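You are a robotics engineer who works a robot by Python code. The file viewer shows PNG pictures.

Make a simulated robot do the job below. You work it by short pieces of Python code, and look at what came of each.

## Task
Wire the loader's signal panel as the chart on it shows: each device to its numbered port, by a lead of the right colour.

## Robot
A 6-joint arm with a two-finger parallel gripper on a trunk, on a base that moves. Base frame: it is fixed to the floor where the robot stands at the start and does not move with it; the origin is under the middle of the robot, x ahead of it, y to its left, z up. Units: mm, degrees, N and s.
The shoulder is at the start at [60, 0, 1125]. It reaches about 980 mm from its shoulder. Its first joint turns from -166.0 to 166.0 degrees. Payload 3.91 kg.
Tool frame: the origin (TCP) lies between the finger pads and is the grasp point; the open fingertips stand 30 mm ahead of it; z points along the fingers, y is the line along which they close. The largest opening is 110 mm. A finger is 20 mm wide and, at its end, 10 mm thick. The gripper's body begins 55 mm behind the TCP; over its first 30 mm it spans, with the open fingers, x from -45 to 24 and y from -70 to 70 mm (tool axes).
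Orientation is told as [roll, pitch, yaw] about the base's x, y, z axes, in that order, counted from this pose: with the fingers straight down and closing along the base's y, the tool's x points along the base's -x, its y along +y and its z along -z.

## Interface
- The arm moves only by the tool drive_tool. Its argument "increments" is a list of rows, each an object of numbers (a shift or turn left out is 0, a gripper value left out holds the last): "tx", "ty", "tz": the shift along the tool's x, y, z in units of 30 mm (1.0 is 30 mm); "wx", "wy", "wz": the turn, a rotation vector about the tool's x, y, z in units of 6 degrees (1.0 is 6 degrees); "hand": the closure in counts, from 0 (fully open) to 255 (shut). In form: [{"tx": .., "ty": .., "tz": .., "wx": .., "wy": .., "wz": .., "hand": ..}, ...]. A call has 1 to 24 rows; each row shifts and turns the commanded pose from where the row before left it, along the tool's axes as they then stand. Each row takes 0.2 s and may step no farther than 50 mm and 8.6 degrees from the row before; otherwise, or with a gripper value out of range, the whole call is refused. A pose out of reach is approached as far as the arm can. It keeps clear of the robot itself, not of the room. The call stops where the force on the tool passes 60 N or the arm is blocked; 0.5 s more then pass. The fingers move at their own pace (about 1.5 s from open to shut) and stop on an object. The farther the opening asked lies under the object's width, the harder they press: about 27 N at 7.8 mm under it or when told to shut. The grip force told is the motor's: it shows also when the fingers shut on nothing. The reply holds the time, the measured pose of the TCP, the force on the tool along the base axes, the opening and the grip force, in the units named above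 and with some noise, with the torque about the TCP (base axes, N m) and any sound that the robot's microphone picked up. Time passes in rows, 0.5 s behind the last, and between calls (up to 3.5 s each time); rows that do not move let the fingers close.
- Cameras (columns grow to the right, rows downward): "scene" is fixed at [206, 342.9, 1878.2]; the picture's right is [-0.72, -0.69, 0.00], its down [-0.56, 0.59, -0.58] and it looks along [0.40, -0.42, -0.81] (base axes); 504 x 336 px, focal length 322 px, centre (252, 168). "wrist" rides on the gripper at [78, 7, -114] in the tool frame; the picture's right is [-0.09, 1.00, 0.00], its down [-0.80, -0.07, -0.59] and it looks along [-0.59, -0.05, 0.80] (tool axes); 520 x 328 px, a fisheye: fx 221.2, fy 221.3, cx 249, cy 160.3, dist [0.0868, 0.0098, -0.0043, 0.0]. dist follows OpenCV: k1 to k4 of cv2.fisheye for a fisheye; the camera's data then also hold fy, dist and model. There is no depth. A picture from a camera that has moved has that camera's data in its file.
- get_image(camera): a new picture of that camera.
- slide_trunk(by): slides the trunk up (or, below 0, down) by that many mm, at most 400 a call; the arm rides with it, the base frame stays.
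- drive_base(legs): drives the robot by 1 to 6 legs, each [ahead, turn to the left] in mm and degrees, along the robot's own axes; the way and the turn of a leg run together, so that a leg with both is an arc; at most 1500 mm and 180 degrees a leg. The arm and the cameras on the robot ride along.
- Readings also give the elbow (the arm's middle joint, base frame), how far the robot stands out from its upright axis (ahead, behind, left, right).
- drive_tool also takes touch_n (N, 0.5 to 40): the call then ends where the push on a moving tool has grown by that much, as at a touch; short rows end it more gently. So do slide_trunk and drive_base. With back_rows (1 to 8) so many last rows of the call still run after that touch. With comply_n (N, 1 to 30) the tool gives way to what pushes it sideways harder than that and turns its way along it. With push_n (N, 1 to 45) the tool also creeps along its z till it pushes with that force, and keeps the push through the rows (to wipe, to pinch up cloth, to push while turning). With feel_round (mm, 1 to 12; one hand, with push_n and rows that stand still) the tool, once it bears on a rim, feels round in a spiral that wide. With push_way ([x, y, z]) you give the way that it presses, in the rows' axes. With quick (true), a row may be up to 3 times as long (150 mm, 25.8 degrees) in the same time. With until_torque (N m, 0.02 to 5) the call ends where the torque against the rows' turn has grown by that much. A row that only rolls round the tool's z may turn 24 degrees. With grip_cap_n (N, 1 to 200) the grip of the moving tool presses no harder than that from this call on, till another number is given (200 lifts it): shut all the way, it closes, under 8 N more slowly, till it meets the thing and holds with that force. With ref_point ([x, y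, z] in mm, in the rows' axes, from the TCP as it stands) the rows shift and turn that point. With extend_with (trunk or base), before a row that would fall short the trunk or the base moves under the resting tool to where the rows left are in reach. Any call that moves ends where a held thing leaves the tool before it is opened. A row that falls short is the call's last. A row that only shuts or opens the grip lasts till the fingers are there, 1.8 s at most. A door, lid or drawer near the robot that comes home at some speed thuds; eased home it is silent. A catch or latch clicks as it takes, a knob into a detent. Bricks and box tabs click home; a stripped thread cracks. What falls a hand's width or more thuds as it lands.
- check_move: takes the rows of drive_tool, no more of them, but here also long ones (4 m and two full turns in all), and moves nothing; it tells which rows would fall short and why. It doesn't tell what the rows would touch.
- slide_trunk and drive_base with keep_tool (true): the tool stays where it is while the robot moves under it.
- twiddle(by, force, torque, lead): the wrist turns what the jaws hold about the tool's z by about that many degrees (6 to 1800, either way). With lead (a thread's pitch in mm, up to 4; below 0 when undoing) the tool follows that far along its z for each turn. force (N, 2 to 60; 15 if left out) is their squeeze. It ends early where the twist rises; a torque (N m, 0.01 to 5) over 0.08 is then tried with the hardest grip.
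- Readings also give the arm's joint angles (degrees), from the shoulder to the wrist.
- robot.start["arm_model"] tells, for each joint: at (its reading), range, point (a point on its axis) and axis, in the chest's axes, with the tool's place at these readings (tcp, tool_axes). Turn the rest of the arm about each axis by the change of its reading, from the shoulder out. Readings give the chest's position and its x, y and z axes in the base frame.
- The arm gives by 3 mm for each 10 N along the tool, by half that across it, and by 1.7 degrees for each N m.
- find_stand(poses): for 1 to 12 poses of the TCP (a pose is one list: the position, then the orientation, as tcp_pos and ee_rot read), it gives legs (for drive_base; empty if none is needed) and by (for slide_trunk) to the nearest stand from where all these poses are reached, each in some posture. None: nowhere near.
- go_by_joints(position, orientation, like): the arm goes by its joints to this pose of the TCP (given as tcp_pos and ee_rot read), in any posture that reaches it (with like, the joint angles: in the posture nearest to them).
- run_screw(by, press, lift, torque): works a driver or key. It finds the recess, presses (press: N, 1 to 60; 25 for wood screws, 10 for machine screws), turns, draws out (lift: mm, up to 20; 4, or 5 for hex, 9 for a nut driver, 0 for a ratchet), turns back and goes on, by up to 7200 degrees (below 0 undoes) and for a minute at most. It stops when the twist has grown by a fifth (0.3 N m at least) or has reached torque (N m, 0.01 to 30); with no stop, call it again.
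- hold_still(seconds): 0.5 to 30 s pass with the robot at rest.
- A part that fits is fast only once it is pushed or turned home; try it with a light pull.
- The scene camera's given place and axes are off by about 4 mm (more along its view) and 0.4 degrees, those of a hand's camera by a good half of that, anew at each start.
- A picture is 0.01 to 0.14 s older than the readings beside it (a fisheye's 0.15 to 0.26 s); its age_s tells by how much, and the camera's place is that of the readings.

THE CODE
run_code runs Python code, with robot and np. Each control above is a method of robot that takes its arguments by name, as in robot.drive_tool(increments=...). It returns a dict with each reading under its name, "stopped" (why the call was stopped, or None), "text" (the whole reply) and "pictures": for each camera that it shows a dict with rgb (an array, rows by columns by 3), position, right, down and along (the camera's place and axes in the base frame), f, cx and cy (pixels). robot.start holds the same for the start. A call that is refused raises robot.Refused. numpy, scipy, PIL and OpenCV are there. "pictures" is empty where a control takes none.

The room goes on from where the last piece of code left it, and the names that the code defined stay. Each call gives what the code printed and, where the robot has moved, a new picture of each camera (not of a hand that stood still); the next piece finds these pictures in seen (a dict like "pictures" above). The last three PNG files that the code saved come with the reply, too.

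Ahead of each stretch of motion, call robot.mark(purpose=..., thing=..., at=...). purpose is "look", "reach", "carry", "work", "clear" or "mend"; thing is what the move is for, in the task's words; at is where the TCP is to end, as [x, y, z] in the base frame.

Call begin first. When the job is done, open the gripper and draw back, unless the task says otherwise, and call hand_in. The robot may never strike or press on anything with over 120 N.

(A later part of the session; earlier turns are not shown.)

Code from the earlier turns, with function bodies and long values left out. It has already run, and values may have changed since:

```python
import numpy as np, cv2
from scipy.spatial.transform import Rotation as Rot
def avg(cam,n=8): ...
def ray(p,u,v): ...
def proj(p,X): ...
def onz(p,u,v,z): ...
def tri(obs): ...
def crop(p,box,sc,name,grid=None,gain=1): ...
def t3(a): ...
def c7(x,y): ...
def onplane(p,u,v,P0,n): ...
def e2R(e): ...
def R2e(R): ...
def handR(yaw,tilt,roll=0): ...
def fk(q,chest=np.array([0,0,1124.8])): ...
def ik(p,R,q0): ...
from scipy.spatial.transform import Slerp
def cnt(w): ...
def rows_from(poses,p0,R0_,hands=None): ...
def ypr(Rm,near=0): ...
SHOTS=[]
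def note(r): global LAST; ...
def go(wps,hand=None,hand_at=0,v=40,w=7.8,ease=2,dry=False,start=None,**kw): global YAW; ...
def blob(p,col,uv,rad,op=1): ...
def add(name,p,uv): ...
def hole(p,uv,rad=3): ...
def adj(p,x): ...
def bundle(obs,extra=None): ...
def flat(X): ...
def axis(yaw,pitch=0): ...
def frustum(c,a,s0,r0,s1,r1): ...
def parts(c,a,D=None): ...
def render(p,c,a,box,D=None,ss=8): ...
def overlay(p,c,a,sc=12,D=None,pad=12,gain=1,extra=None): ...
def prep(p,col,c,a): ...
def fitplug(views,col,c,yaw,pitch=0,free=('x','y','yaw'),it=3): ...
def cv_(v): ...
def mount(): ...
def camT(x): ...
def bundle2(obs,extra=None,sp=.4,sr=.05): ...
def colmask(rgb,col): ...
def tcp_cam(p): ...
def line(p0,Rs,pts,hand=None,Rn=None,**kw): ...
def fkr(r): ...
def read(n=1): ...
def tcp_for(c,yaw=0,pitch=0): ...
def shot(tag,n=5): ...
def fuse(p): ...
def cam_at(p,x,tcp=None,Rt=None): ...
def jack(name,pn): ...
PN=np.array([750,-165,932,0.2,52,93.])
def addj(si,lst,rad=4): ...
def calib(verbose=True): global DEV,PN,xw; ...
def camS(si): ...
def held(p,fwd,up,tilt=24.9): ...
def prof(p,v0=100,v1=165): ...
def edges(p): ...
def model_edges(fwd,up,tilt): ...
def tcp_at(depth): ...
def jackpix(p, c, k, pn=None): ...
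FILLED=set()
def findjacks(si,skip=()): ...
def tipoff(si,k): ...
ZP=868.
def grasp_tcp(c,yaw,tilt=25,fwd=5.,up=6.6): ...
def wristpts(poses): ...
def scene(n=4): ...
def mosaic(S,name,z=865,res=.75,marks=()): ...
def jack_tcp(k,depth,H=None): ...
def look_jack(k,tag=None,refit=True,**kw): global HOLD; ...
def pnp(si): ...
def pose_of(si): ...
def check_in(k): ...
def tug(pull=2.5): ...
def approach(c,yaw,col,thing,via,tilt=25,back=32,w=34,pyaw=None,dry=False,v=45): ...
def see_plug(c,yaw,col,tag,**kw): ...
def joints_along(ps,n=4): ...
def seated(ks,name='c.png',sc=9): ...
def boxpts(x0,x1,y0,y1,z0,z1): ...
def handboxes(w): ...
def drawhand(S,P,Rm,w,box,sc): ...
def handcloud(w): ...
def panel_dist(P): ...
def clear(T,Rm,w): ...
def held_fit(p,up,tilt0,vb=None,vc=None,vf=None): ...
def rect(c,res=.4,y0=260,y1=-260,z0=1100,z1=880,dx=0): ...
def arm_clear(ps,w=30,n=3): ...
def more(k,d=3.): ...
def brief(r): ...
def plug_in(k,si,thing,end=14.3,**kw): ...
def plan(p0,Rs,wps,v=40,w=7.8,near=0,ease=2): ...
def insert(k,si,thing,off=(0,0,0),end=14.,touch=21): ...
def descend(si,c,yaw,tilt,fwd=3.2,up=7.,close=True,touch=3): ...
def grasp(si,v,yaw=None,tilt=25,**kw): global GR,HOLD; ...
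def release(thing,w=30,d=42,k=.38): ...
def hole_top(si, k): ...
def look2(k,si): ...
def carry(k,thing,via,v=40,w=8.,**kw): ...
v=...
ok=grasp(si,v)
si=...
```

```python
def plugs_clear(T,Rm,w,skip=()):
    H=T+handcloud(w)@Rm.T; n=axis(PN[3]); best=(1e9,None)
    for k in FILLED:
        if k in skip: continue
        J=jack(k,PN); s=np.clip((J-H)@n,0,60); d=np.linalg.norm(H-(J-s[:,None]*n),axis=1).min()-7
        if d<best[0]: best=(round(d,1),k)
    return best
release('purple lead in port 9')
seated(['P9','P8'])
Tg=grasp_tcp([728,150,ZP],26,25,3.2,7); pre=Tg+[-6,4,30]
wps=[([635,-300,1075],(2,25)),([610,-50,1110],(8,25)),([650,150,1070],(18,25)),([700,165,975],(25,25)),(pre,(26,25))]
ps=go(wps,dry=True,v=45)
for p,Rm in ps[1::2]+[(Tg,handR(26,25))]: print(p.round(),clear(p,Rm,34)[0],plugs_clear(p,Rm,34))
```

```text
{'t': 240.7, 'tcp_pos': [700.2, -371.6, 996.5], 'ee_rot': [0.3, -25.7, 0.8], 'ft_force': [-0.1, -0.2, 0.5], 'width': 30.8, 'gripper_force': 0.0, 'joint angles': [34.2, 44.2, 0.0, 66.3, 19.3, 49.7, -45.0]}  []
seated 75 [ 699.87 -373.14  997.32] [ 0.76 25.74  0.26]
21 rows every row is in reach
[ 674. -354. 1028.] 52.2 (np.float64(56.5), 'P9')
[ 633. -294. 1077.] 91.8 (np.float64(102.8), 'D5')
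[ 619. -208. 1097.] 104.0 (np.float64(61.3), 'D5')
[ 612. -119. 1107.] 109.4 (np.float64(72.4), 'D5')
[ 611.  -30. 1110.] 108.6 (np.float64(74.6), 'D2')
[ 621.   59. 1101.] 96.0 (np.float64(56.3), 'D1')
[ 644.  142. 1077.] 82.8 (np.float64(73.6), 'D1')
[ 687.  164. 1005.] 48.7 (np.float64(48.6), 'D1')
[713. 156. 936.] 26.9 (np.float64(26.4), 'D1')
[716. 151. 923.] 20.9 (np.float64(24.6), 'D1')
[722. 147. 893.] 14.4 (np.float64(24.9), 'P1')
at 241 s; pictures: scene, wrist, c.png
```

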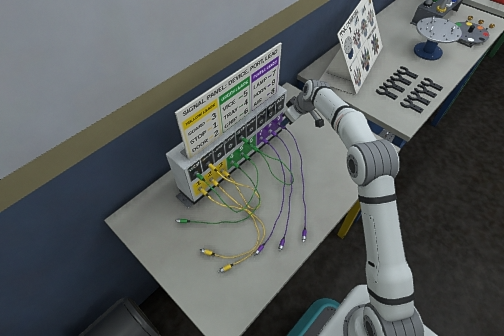

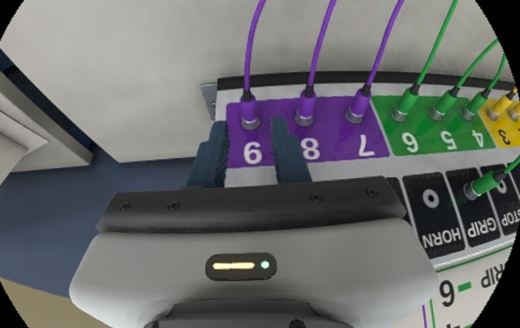

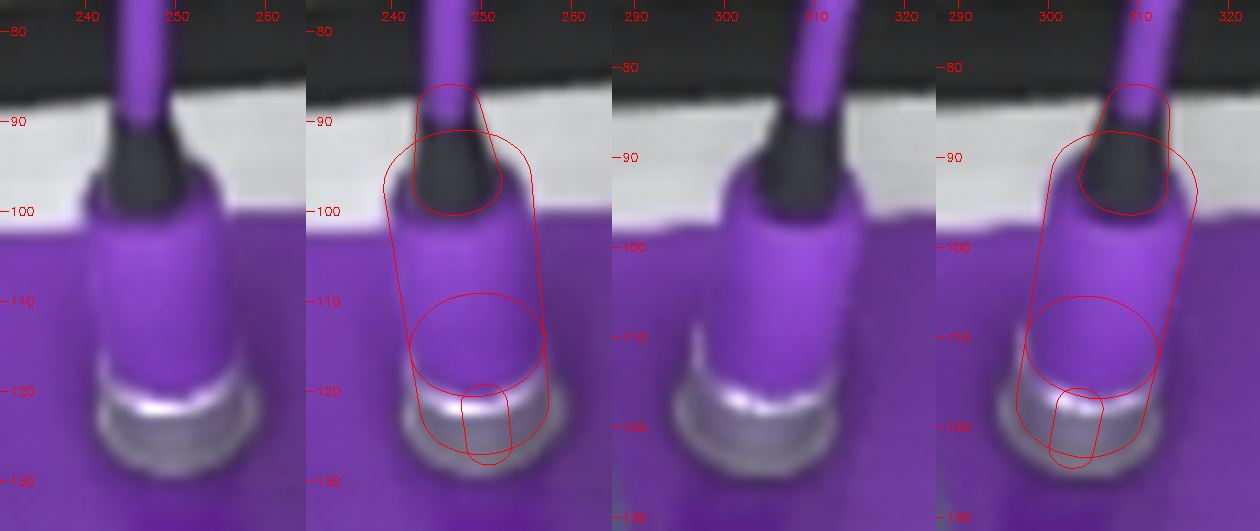

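```python
robot.mark(purpose='reach',thing="port 4's green lead, other plug",at=[float(x) for x in Tg])
r=go(wps,hand=cnt(34),v=45)
si,v=see_plug([728,150,ZP],42,'g','g3 tail')
for yaw in (26,30,34): 
    T_=grasp_tcp(cv_(v)[0],yaw,25,3.2,7); print(yaw,clear(T_,handR(yaw,25),34),plugs_clear(T_,handR(yaw,25),34))
```

```text
{'t': 245.0, 'tcp_pos': [716.0, 152.9, 919.2], 'ee_rot': [0.0, -24.7, 25.8], 'ft_force': [0.7, 0.0, 0.1], 'width': 33.7, 'gripper_force': 0.0, 'joint angles': [-11.4, 38.1, 0.0, 90.3, 12.7, 28.3, -24.3]}  []
g3 tail 76 [715.88 152.93 920.27] [25.72 24.68  0.05]
{'x': 719.27, 'y': 145.72, 'z': 868.0, 'yaw': 39.7, 'pitch': 0.0, 'L': 24.0, 'r': 7.0, 'rms': 0.15}
26 (np.float64(14.6), array([-22., -56., -55.])) (np.float64(20.8), 'P1')
30 (np.float64(13.7), array([-22., -56., -60.])) (np.float64(19.2), 'P1')
34 (np.float64(12.7), array([-14., -56., -55.])) (np.float64(15.5), 'D1')
at 245 s; pictures: scene, wrist, a.png, b.png
```

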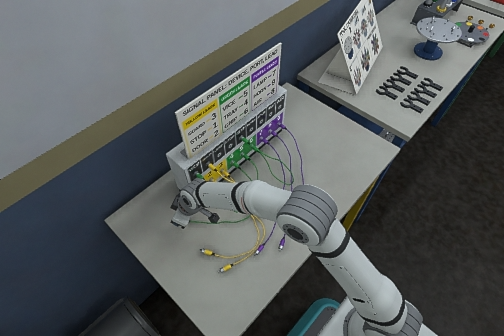

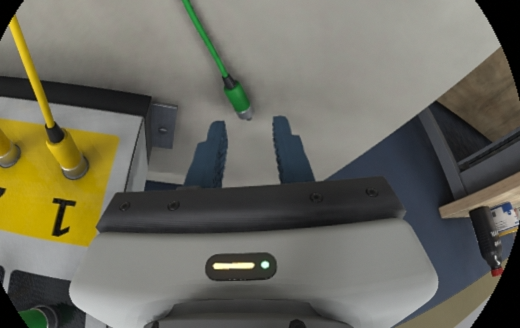

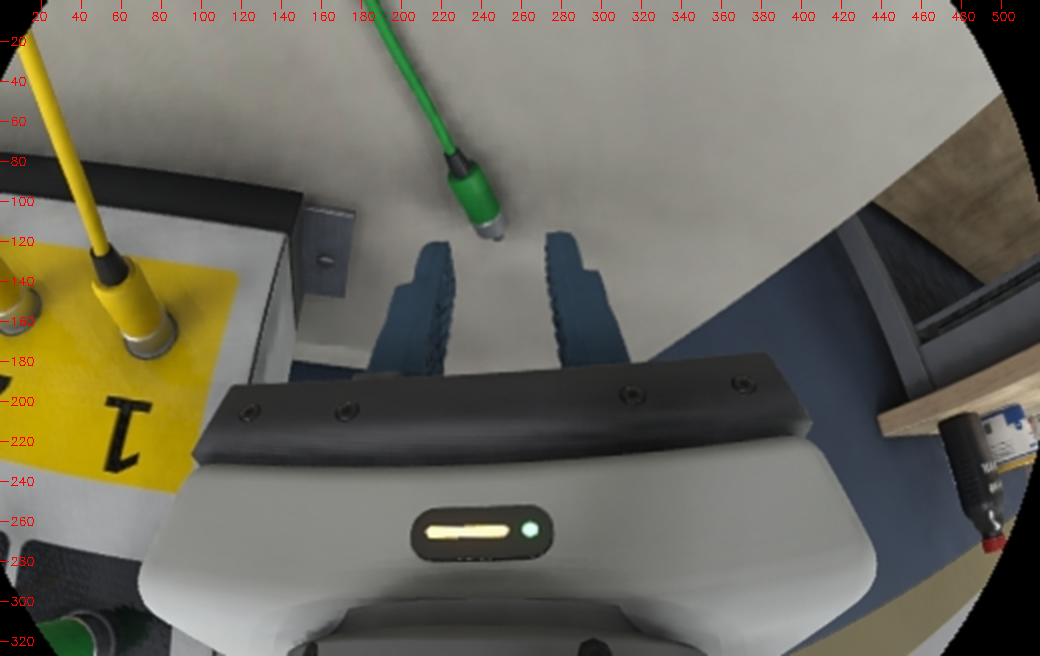

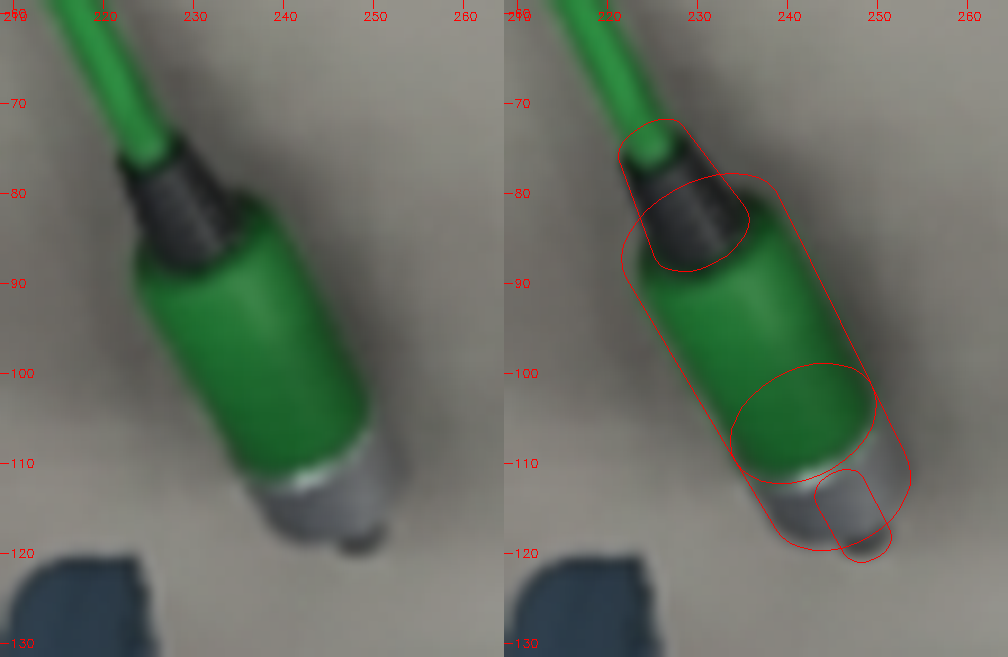

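```python
def descend(si,c,yaw,tilt,fwd=3.2,up=7.,close=True,touch=3,straight=False):
    p=SHOTS[si]; p0,Rs=p['tcp'],p['R']; Rg=handR(yaw,tilt); Tg=grasp_tcp(c,yaw,tilt,fwd,up)
    far=np.linalg.norm((Tg-Rg[:,2]*32-p0)[:2])>12 and not straight
    mid=Tg+[0,0,7]
    if straight:
        hi=Tg+[0,0,17]; pts=[p0+(hi-p0)*s for s in (.3,.7,1)]+[mid+[0,0,4.5],mid]; ss=[.3,.7,1,1,1]
    elif far:
        hi=Tg-Rg[:,2]*20+[0,0,2]; pts=[p0+(hi-p0)*s for s in (.25,.62,1)]+[hi+(mid-hi)*s for s in (.55,1)]; ss=[.3,.7,1,1,1]
    else: pts=[p0+(mid-p0)*s for s in (.2,.47,.74,1)]; ss=[.3,.6,.9,1]
    pts+=[Tg+[0,0,d] for d in (4,2,.8,-.4,-1.4,-2.4,-3.4,-4.2)]
    Rr=Slerp([0,1],Rot.from_matrix([Rs,Rg]))(ss+[1]*8).as_matrix()
    r=note(robot.drive_tool(increments=rows_from(list(zip(pts,Rr)),p0,Rs),touch_n=touch)); brief(r)
    pp,Rp,_=read(); low=(pp+Rp@[10.3,0,30])[2]; print('target',Tg,'at',pp,'lowest corner',round(low,2))
    if close and np.linalg.norm((pp-Tg)[:2])<4 and low<863.:
        r=note(robot.drive_tool(increments=[{'hand':255},{}])); brief(r)
    return r
def carry(k,thing,via,v=40,w=8.,**kw):
    T,ang=jack_tcp(k,-22); T=T+[0,1.5,1.]; wps=via+[(T,ang)]
    ps=go(wps,dry=True,v=v,w=w); m=min(clear(p,Rm,14)[0] for p,Rm in ps); m2=min(plugs_clear(p,Rm,14) for p,Rm in ps); print('min clearance',m,m2); assert m>8 and m2[0]>8
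    robot.mark(purpose='carry',thing=thing,at=[float(x) for x in jack_tcp(k,7)[0]])
    r=go(wps,v=v,w=w); note(robot.hold_still(seconds=.5)); si=look_jack(k,**kw); look2(k,si); return si
ok=grasp(si,v,yaw=30,straight=True,fwd=3.); print(ok)
if ok:
    si=carry('D8',"port 4's green lead to TRAY",[([695,160,950],(26,25)),([650,135,1060],(17,25)),([615,0,1105],(8,25)),([620,-190,1100],(2,25)),([655,-310,1070],(1,25))],v=42)
    mosaic(scene(),'c.png')
```

```text
{'t': 247.8, 'tcp_pos': [713.4, 142.3, 891.7], 'ee_rot': [-0.4, -25.3, 30.3], 'ft_force': [-0.6, -0.6, 2.4], 'width': 33.7, 'gripper_force': 0.0, 'joint angles': [-9.7, 40.1, 0.0, 91.9, 19.6, 25.3, -36.5]}  []
target [713.89 142.62 892.61] at [714.63 140.99 892.4 ] lowest corner 860.88
{'t': 249.0, 'tcp_pos': [713.2, 142.5, 891.6], 'ee_rot': [-0.1, -25.3, 30.4], 'ft_force': [-0.9, 1.1, 3.1], 'width': 12.7, 'gripper_force': 27.2, 'joint angles': [-9.6, 40.2, 0.0, 91.9, 20.4, 25.5, -37.4]}  []
closed 77 [714.1  141.25 891.59] [30.37 25.31 -0.07]
[(110.5, 33), (123.5, 33), (145.25, 108), (147.0, 54), (152.5, 64)]
True
21 rows every row is in reach
min clearance 19.4 (np.float64(26.1), 'P1')
{'t': 253.5, 'tcp_pos': [687.0, -320.6, 1051.2], 'ee_rot': [-0.3, -25.0, 0.8], 'ft_force': [0.9, -0.5, -0.5], 'width': 12.6, 'gripper_force': 26.8, 'joint angles': [30.7, 35.8, 0.0, 72.6, 16.3, 50.9, -39.5]}  []
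D8 pre 78 [ 687.12 -320.95 1051.52] [ 0.76 25.04 -0.27]
pnp [ 0.18 -0.18 -0.44 -0.03  0.    0.02] max res px 0.07
pnp [ 0.18 -0.18 -0.44 -0.03  0.    0.02] max res px 0.07
jacks ['D3', 'D4', 'D6', 'D7', 'D8', 'D9']
[(111.0, 36), (122.0, 13), (123.5, 57), (126.25, 16), (145.25, 186), (146.75, 106), (152.75, 73), (155.5, 81), (160.25, 66)]
edges 123.5 145.25 152.75 model [123.43 145.88 152.54] fwd,tilt [ 5.26 25.11]
tip off [-22.48  -0.36  -0.39]
hole [253.44 162.91   3.5 ] predicted [253.53 162.96] rms 0.05500943373748948
pnp [ 0.2  -0.15 -0.43 -0.04  0.    0.02] max res px 0.08
tip off [-22.46  -0.33  -0.38]
at 254 s; pictures: scene, wrist, a.png, b.png, c.png
```

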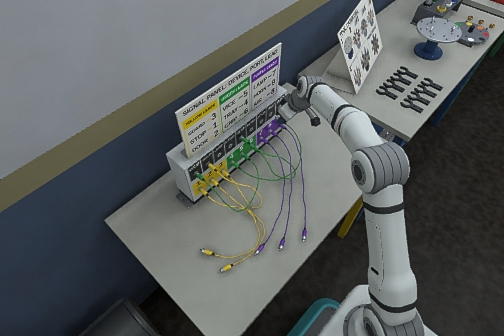

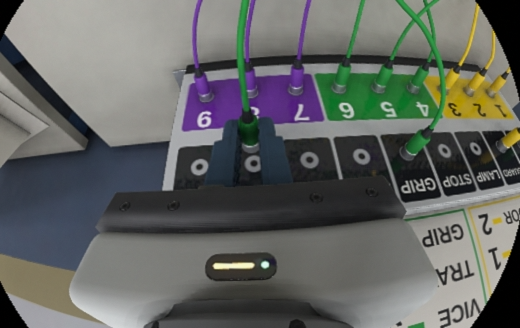

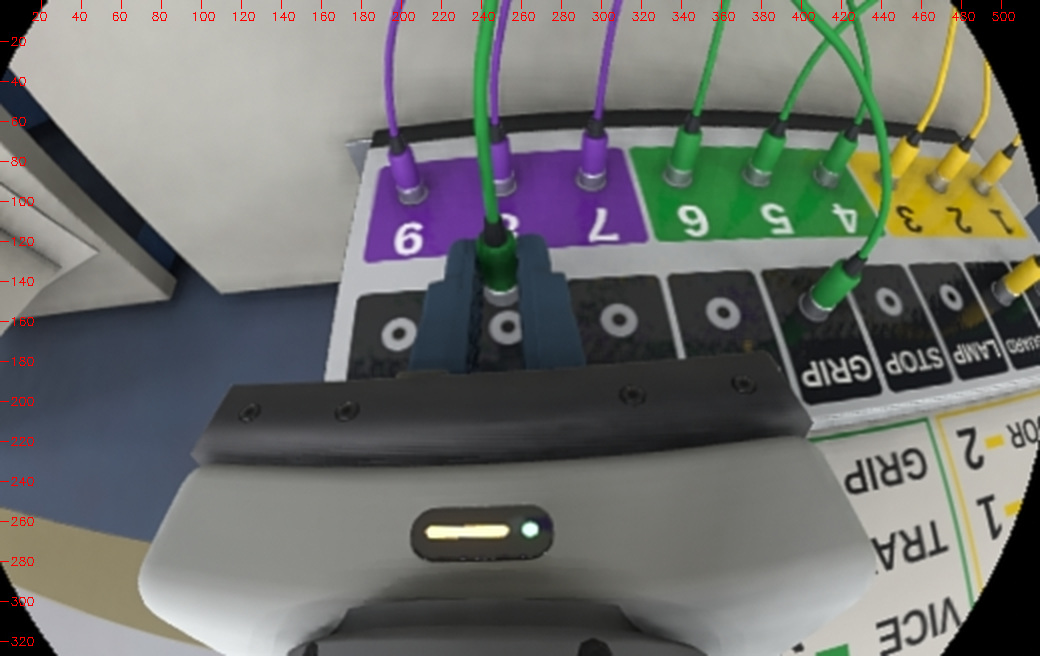

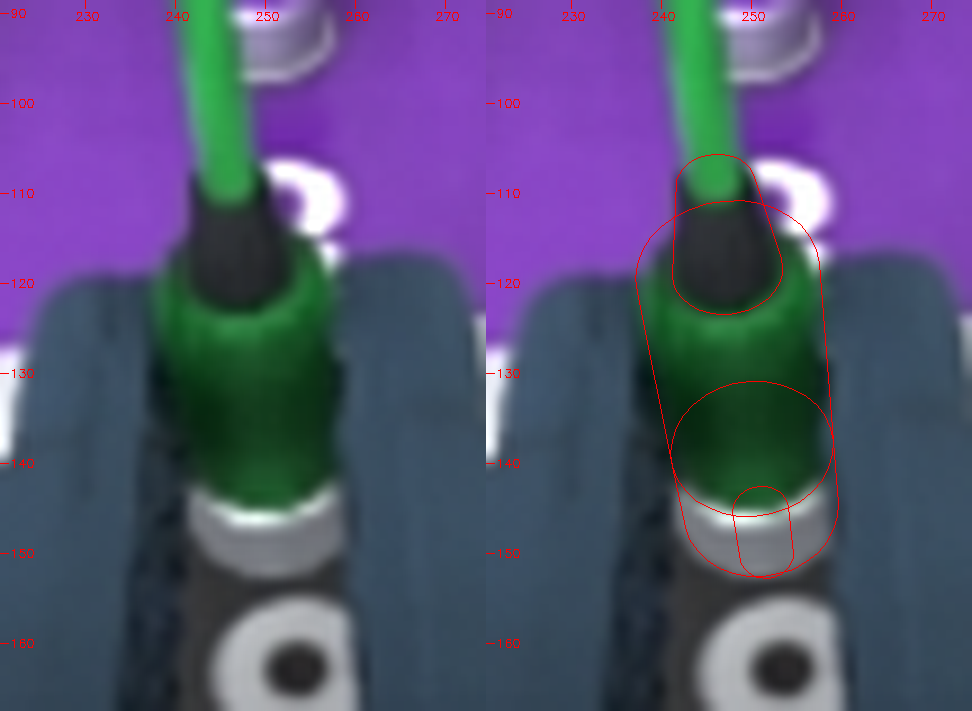

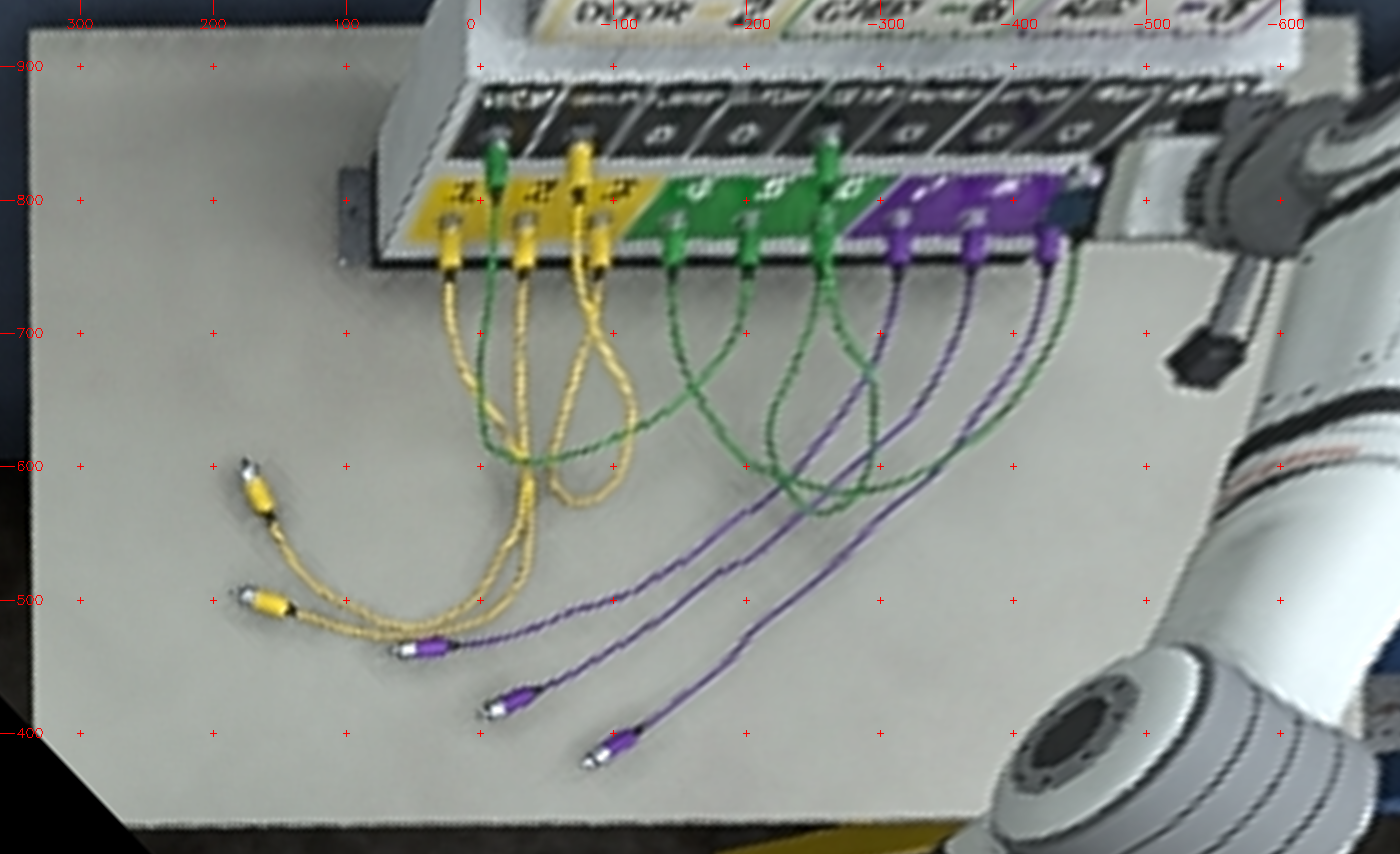

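```python
plug_in('D8',si,"port 4's green lead into TRAY",end=15,touch=22)
```

```text
{'t': 257.4, 'tcp_pos': [717.3, -319.3, 1050.9], 'ee_rot': [0.1, -24.2, 0.6], 'ft_force': [-19.7, -0.4, -4.1], 'width': 12.6, 'gripper_force': 26.7, 'joint angles': [29.2, 41.0, 0.0, 63.3, 14.5, 55.4, -35.9]}  ['heard: snap']
D8 in 79 [ 717.5  -319.83 1051.32] [ 0.57 24.18  0.13]
pnp [ 0.82 -0.89  0.66  0.   -0.01 -0.03] max res px 0.11
tip off [ 8.16  0.18 -0.06] [(111.0, 33), (123.25, 47), (125.0, 19), (145.25, 154), (146.75, 91), (152.25, 15), (154.0, 48)]
snap True push 19.7
at 257 s; pictures: scene, wrist, c.png, a.png
```

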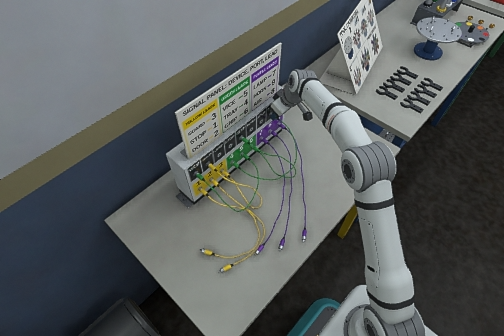

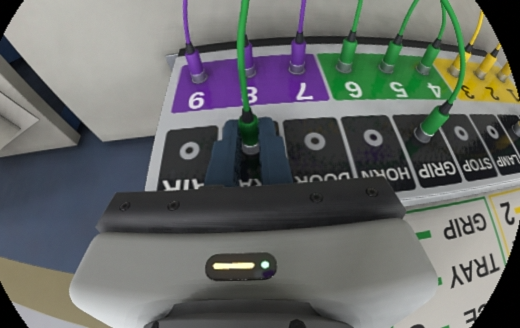

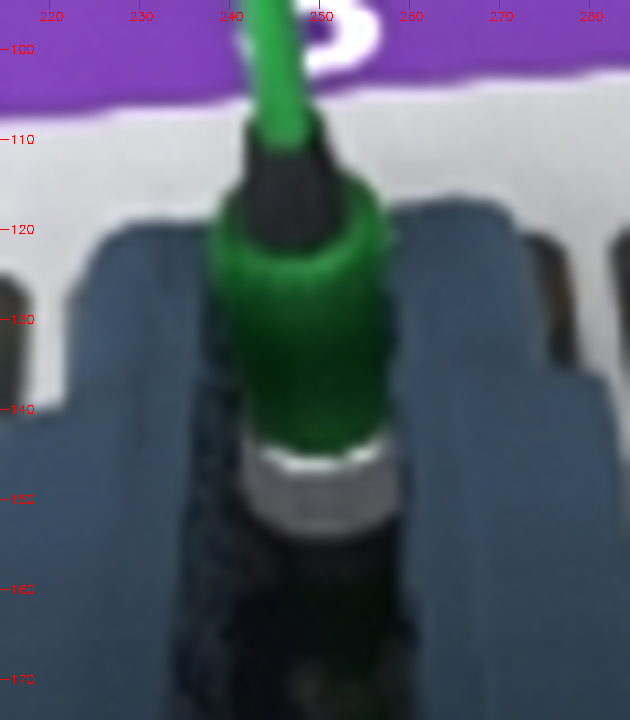

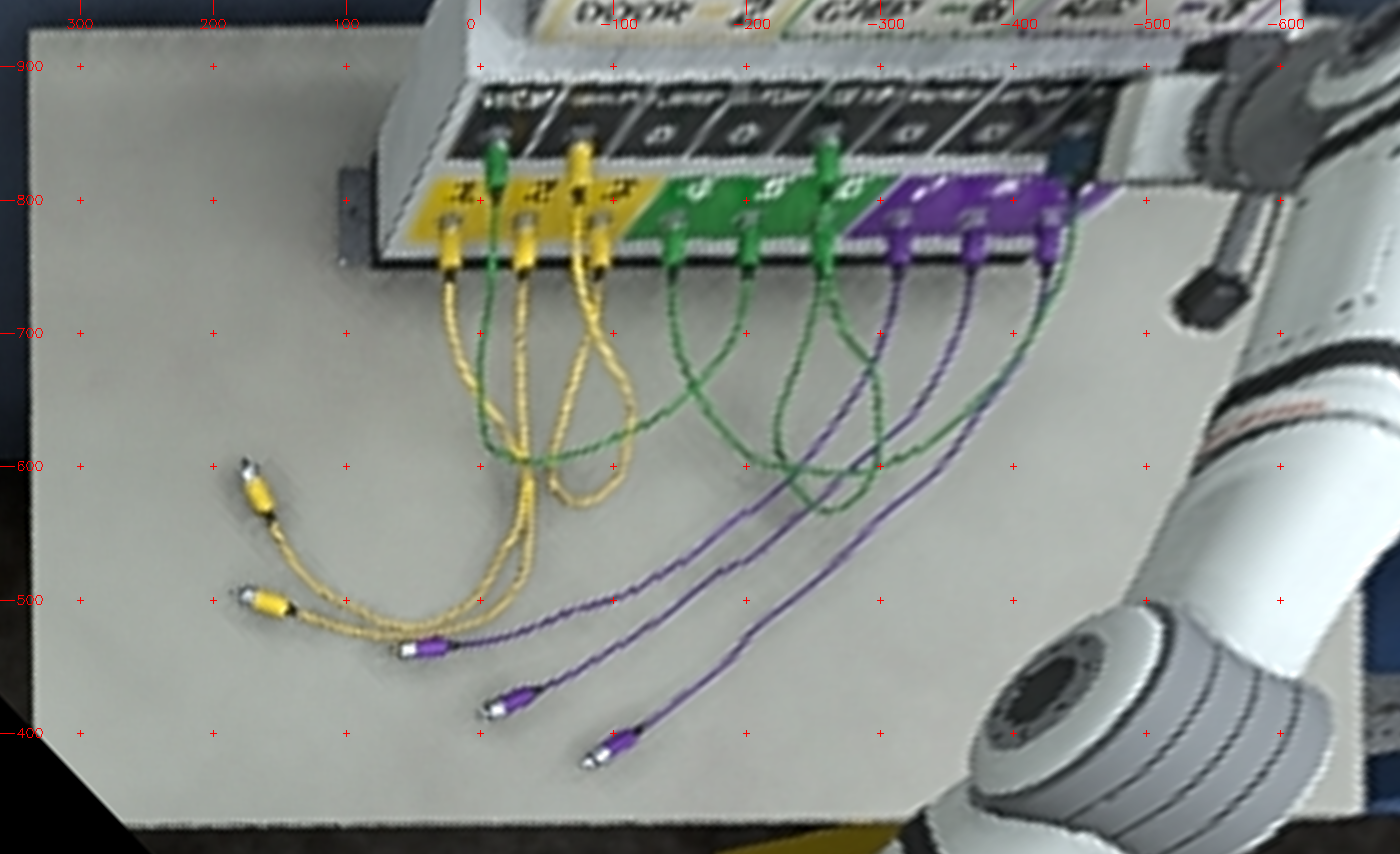

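```python
release('green lead in TRAY')
seated(['D8','P8'])
si,v=approach([578,165,ZP],25,'y',"port 2's yellow lead, other plug",[([625,-250,1105],(3,25)),([570,0,1095],(12,25)),([550,140,1000],(22,25))],w=32)
```

```text
{'t': 259.7, 'tcp_pos': [698.9, -317.1, 1089.3], 'ee_rot': [0.3, -25.4, 0.6], 'ft_force': [-0.6, 0.4, -0.6], 'width': 30.7, 'gripper_force': 0.0, 'joint angles': [30.2, 36.2, 0.0, 66.0, 15.4, 56.7, -37.0]}  []
seated 80 [ 697.27 -318.28 1088.76] [ 0.63 25.44  0.22]
pnp [ 2.39 -1.35  0.49 -0.05 -0.01 -0.02] max res px 0.08
18 rows every row is in reach
{'t': 263.6, 'tcp_pos': [560.1, 155.1, 923.6], 'ee_rot': [-0.3, -24.9, 24.8], 'ft_force': [0.2, -0.5, 0.5], 'width': 31.6, 'gripper_force': 0.3, 'joint angles': [-15.7, 20.9, 0.0, 120.4, 14.4, 14.4, -22.2]}  []
port 2's yellow lead, other plug 81 [560.55 154.63 923.85] [24.79 24.96 -0.31]
{'x': 571.18, 'y': 163.87, 'z': 868.0, 'yaw': 25.4, 'pitch': 0.0, 'L': 24.0, 'r': 7.0, 'rms': 0.2}
at 264 s; pictures: scene, wrist, c.png, a.png, b.png
```

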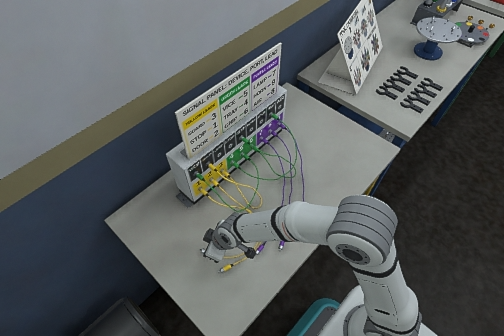

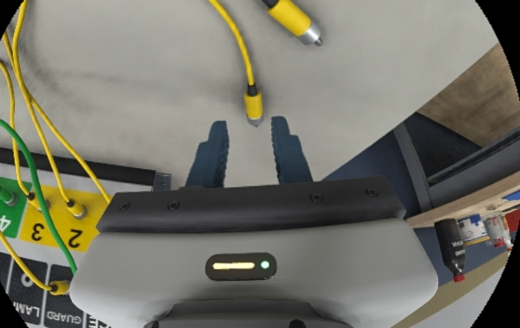

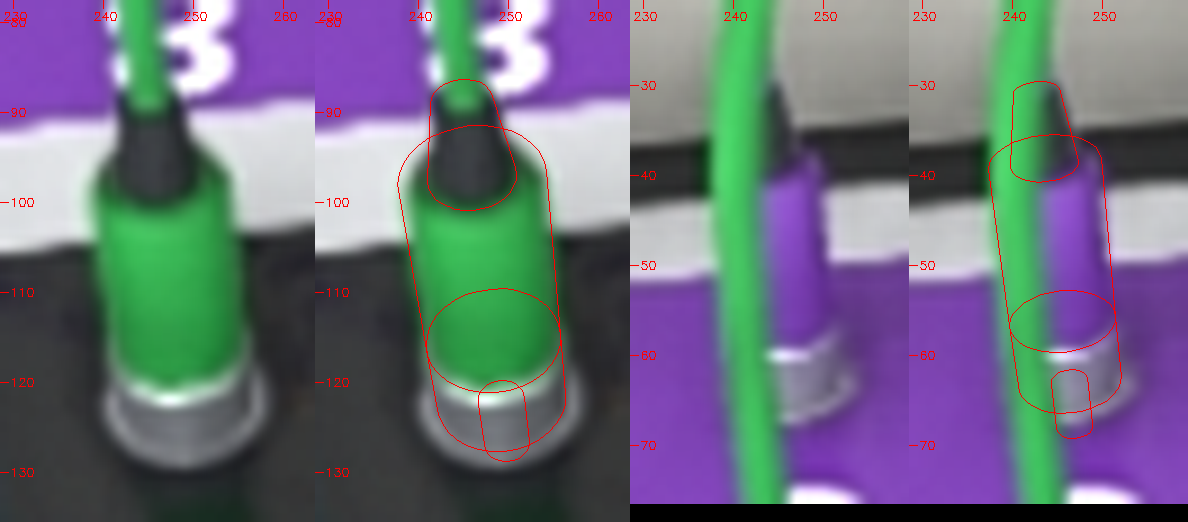

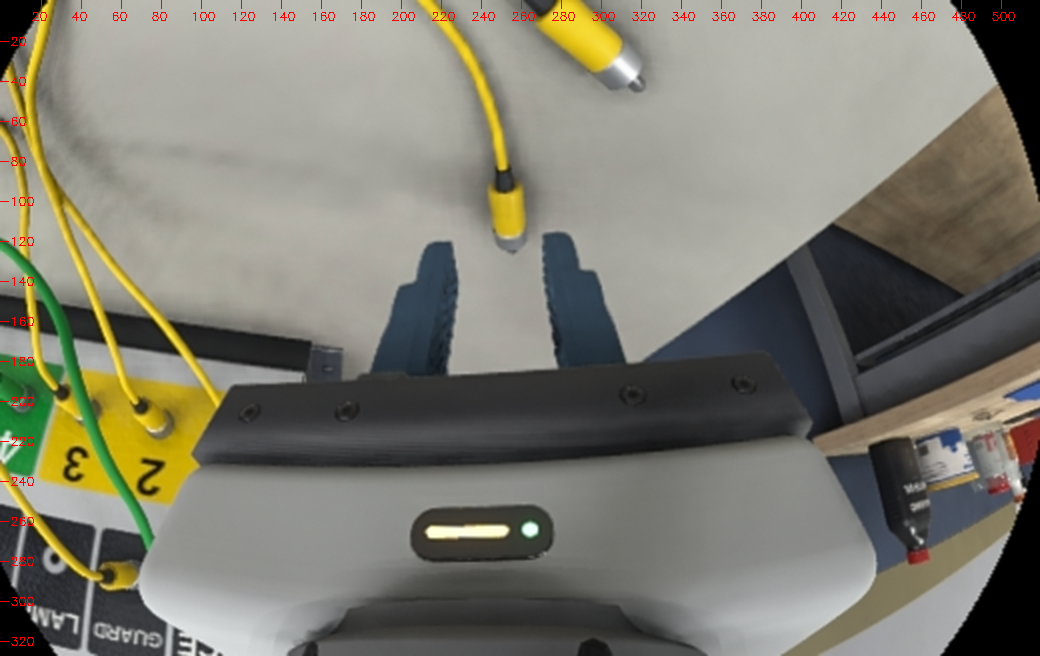

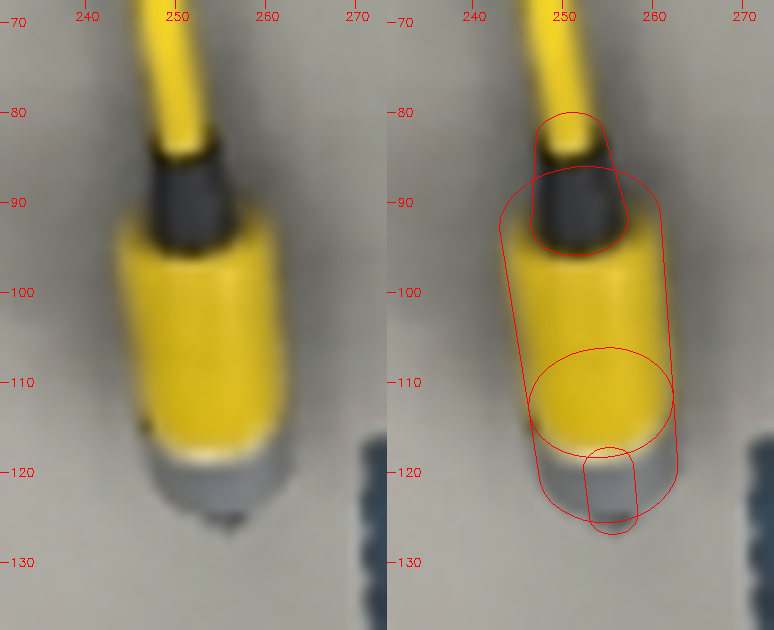

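```python
ok=grasp(si,v,tilt=24,fwd=3.); print(ok)
if ok:
    si=carry('D7',"port 2's yellow lead to DOOR",[([565,150,960],(22,24)),([585,40,1070],(12,24)),([620,-130,1095],(4,24)),([658,-255,1068],(1,24))],v=36)
    mosaic(scene(),'c.png')
```

```text
{'t': 266.6, 'tcp_pos': [565.8, 162.3, 891.6], 'ee_rot': [0.1, -24.1, 25.6], 'ft_force': [0.4, 0.2, 1.9], 'width': 31.6, 'gripper_force': 0.1, 'joint angles': [-16.3, 25.3, 0.0, 119.8, 19.8, 11.6, -27.9]} stopped in row 11: the force on the tool changed by as much  []
target [566.07 161.44 892.66] at [564.74 162.69 891.  ] lowest corner 859.42
{'t': 267.6, 'tcp_pos': [565.8, 162.4, 891.6], 'ee_rot': [0.1, -24.1, 25.6], 'ft_force': [-0.2, -1.3, 0.2], 'width': 12.2, 'gripper_force': 27.0, 'joint angles': [-16.3, 25.3, 0.0, 119.8, 19.7, 11.6, -27.8]}  []
closed 82 [565.28 162.63 891.04] [25.61 24.21  0.1 ]
[(112.25, 92), (124.5, 86), (127.5, 12), (142.0, 12), (146.5, 75), (148.5, 46), (153.75, 57)]
True
21 rows every row is in reach
min clearance 39.1 (np.float64(27.0), 'D8')
{'t': 272.0, 'tcp_pos': [688.1, -270.0, 1051.2], 'ee_rot': [0.1, -23.9, 0.8], 'ft_force': [-0.2, 0.2, -0.5], 'width': 12.2, 'gripper_force': 26.9, 'joint angles': [26.4, 32.8, 0.0, 77.3, 14.1, 49.1, -34.5]}  []
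D7 pre 83 [ 687.81 -269.51 1050.68] [ 0.75 23.93 -0.  ]
pnp [ 1.52 -1.34  0.53 -0.07 -0.01 -0.02] max res px 0.03
pnp [ 1.52 -1.34  0.53 -0.07 -0.01 -0.02] max res px 0.03
jacks ['D3', 'D4', 'D6', 'D9']
[(112.25, 94), (124.25, 73), (127.25, 24), (141.75, 15), (146.25, 68), (148.25, 62), (153.75, 55), (156.0, 76), (161.25, 33)]
edges 124.25 146.25 153.75 model [124.18 146.81 153.58] fwd,tilt [ 6.35 24.23]
tip off [-19.32  -2.12  -0.44]
hole [255.24 162.79   3.45] predicted [255.35 162.69] rms 0.06918324955930302
pnp [ 1.51 -1.28  0.5  -0.07 -0.01 -0.04] max res px 0.07
tip off [-19.33  -2.07  -0.46]
at 273 s; pictures: scene, wrist, a.png, b.png, c.png
```

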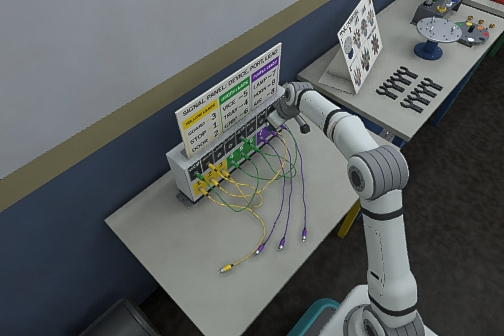

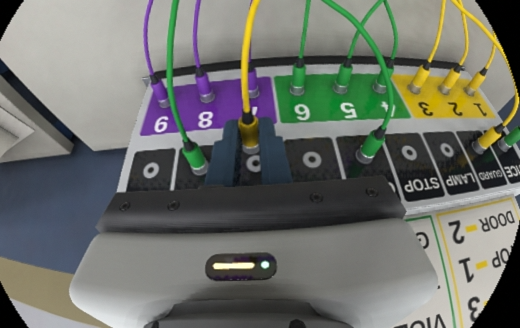

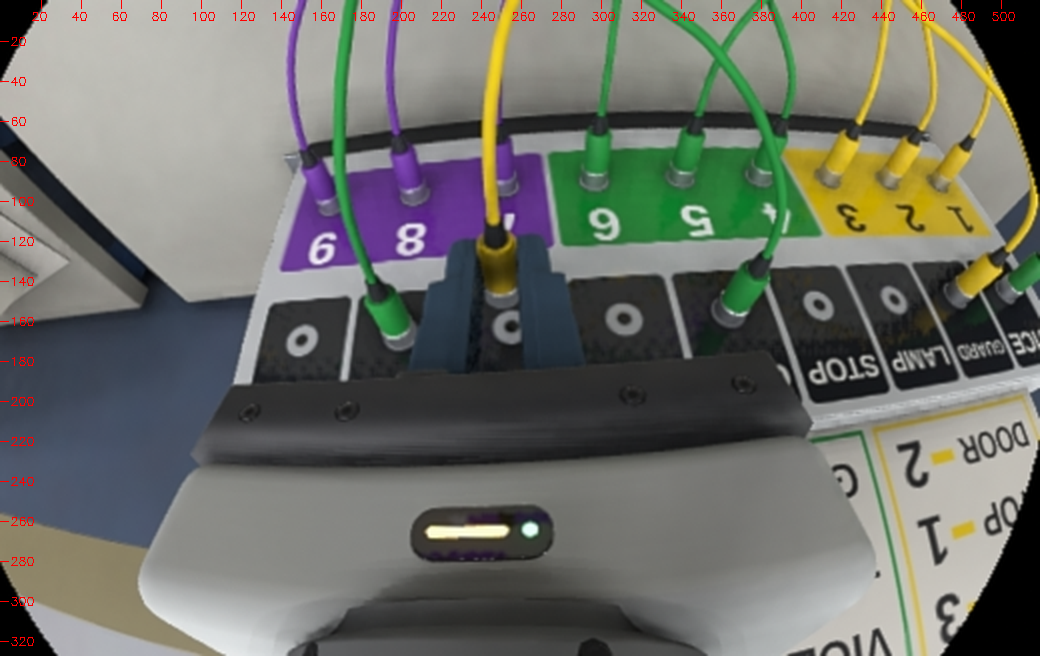

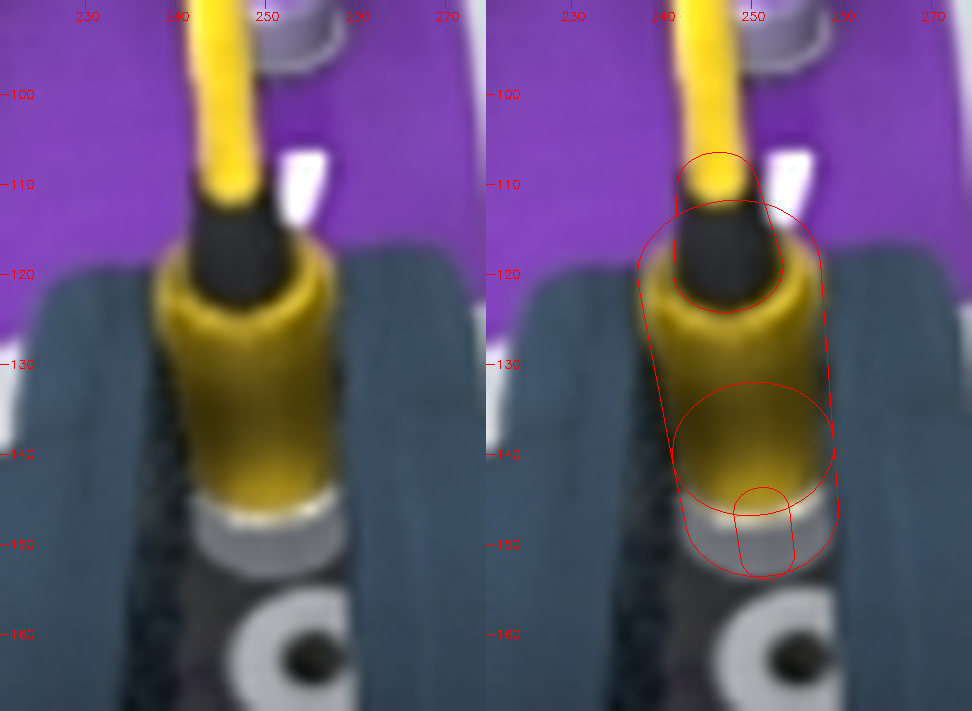

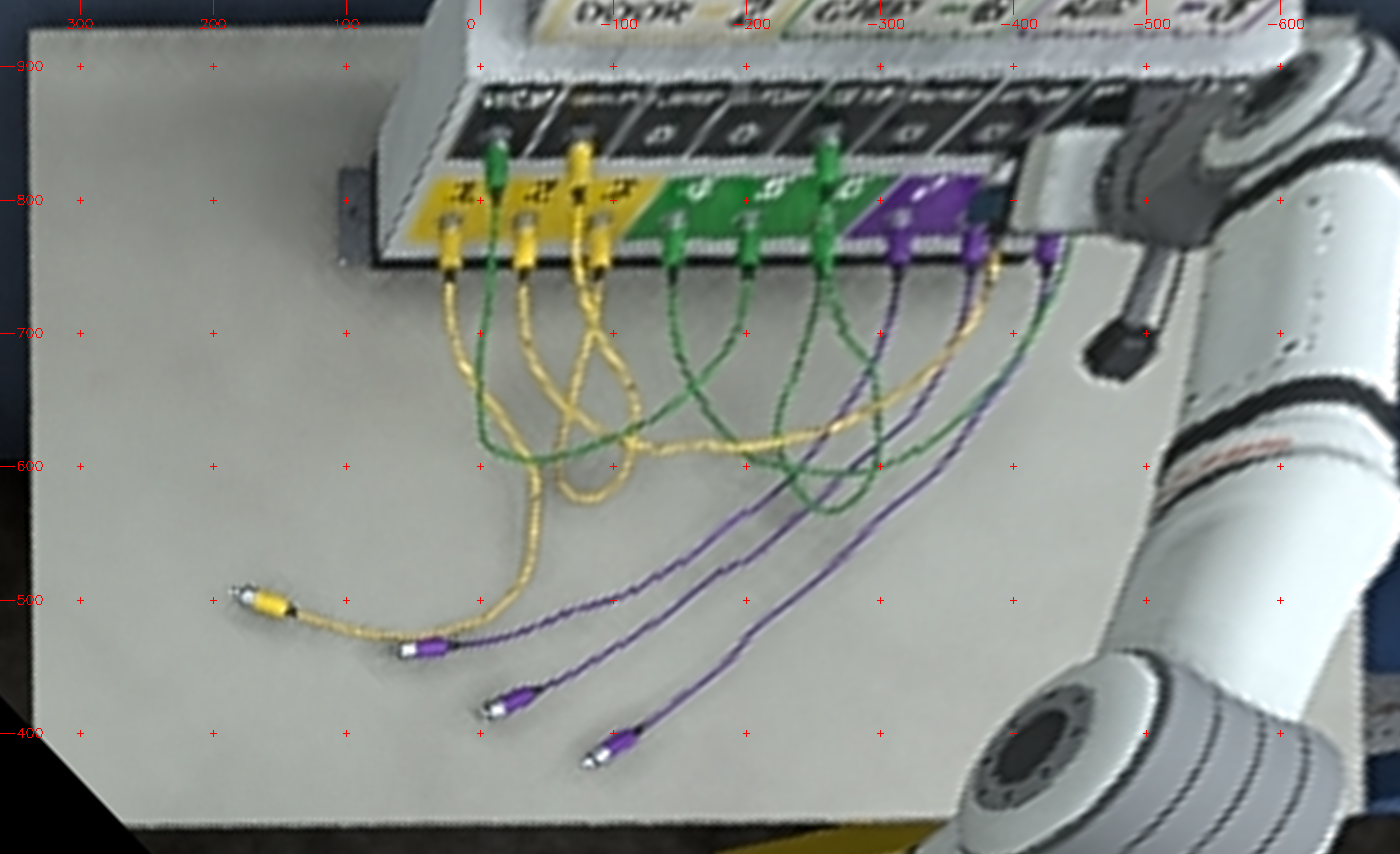

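```python
r=plug_in('D7',si,"port 2's yellow lead into DOOR",end=14.5,touch=22)
print(r if not isinstance(r,dict) else r.get('text'))
```

```text
{'t': 275.9, 'tcp_pos': [717.9, -267.0, 1052.2], 'ee_rot': [0.3, -23.6, 0.4], 'ft_force': [-14.0, -2.4, -1.2], 'width': 12.2, 'gripper_force': 27.0, 'joint angles': [25.0, 37.1, 0.0, 69.9, 12.9, 52.4, -31.6]}  ['heard: snap']
D7 in 84 [ 718.36 -266.82 1051.89] [ 0.44 23.54  0.29]
pnp [-0.84 -1.8   0.75 -0.01 -0.    0.02] max res px 0.06
tip off [8.7  0.15 0.73] [(111.0, 94), (121.5, 20), (123.5, 117), (126.0, 61), (145.25, 110), (146.75, 83), (152.25, 12), (153.75, 49)]
snap True push 14.0
(True, np.float64(14.028903610058116))
at 276 s; pictures: scene, wrist, c.png, a.png
```

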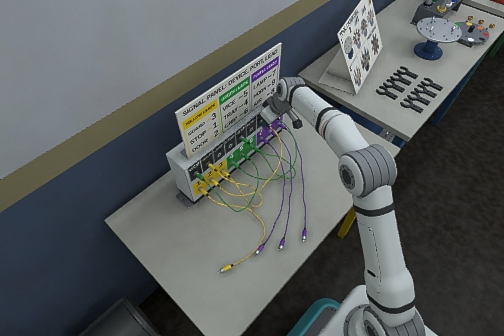

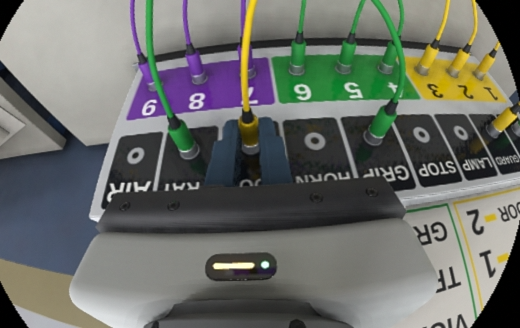

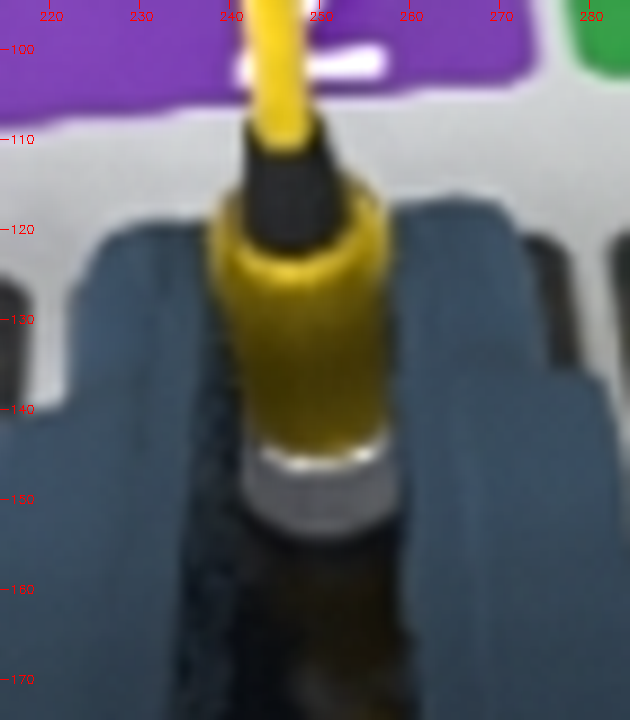

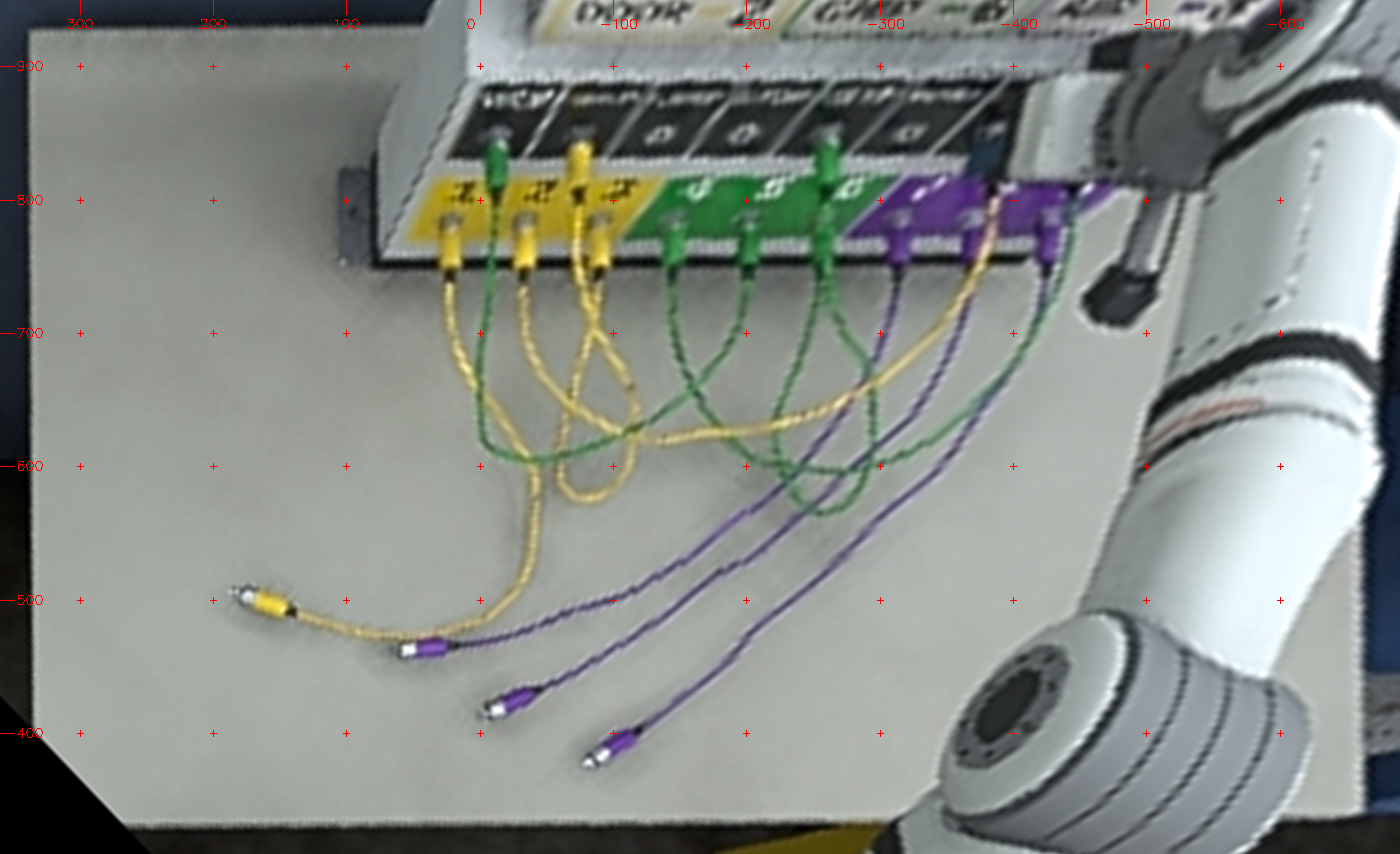

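```python
import inspect
release("port 2's yellow lead in DOOR")
seated(['D7','D8'])
```

```text
{'t': 278.1, 'tcp_pos': [699.2, -266.5, 1091.9], 'ee_rot': [0.2, -24.2, 0.9], 'ft_force': [-1.1, 0.9, -0.7], 'width': 30.5, 'gripper_force': 0.1, 'joint angles': [25.9, 32.8, 0.0, 71.1, 13.3, 54.9, -32.4]}  []
seated 85 [ 699.8  -266.64 1091.87] [ 0.85 24.28  0.22]
pnp [ 1.39 -1.07 -0.68 -0.04 -0.   -0.01] max res px 0.06
at 278 s; pictures: scene, wrist, c.png
```

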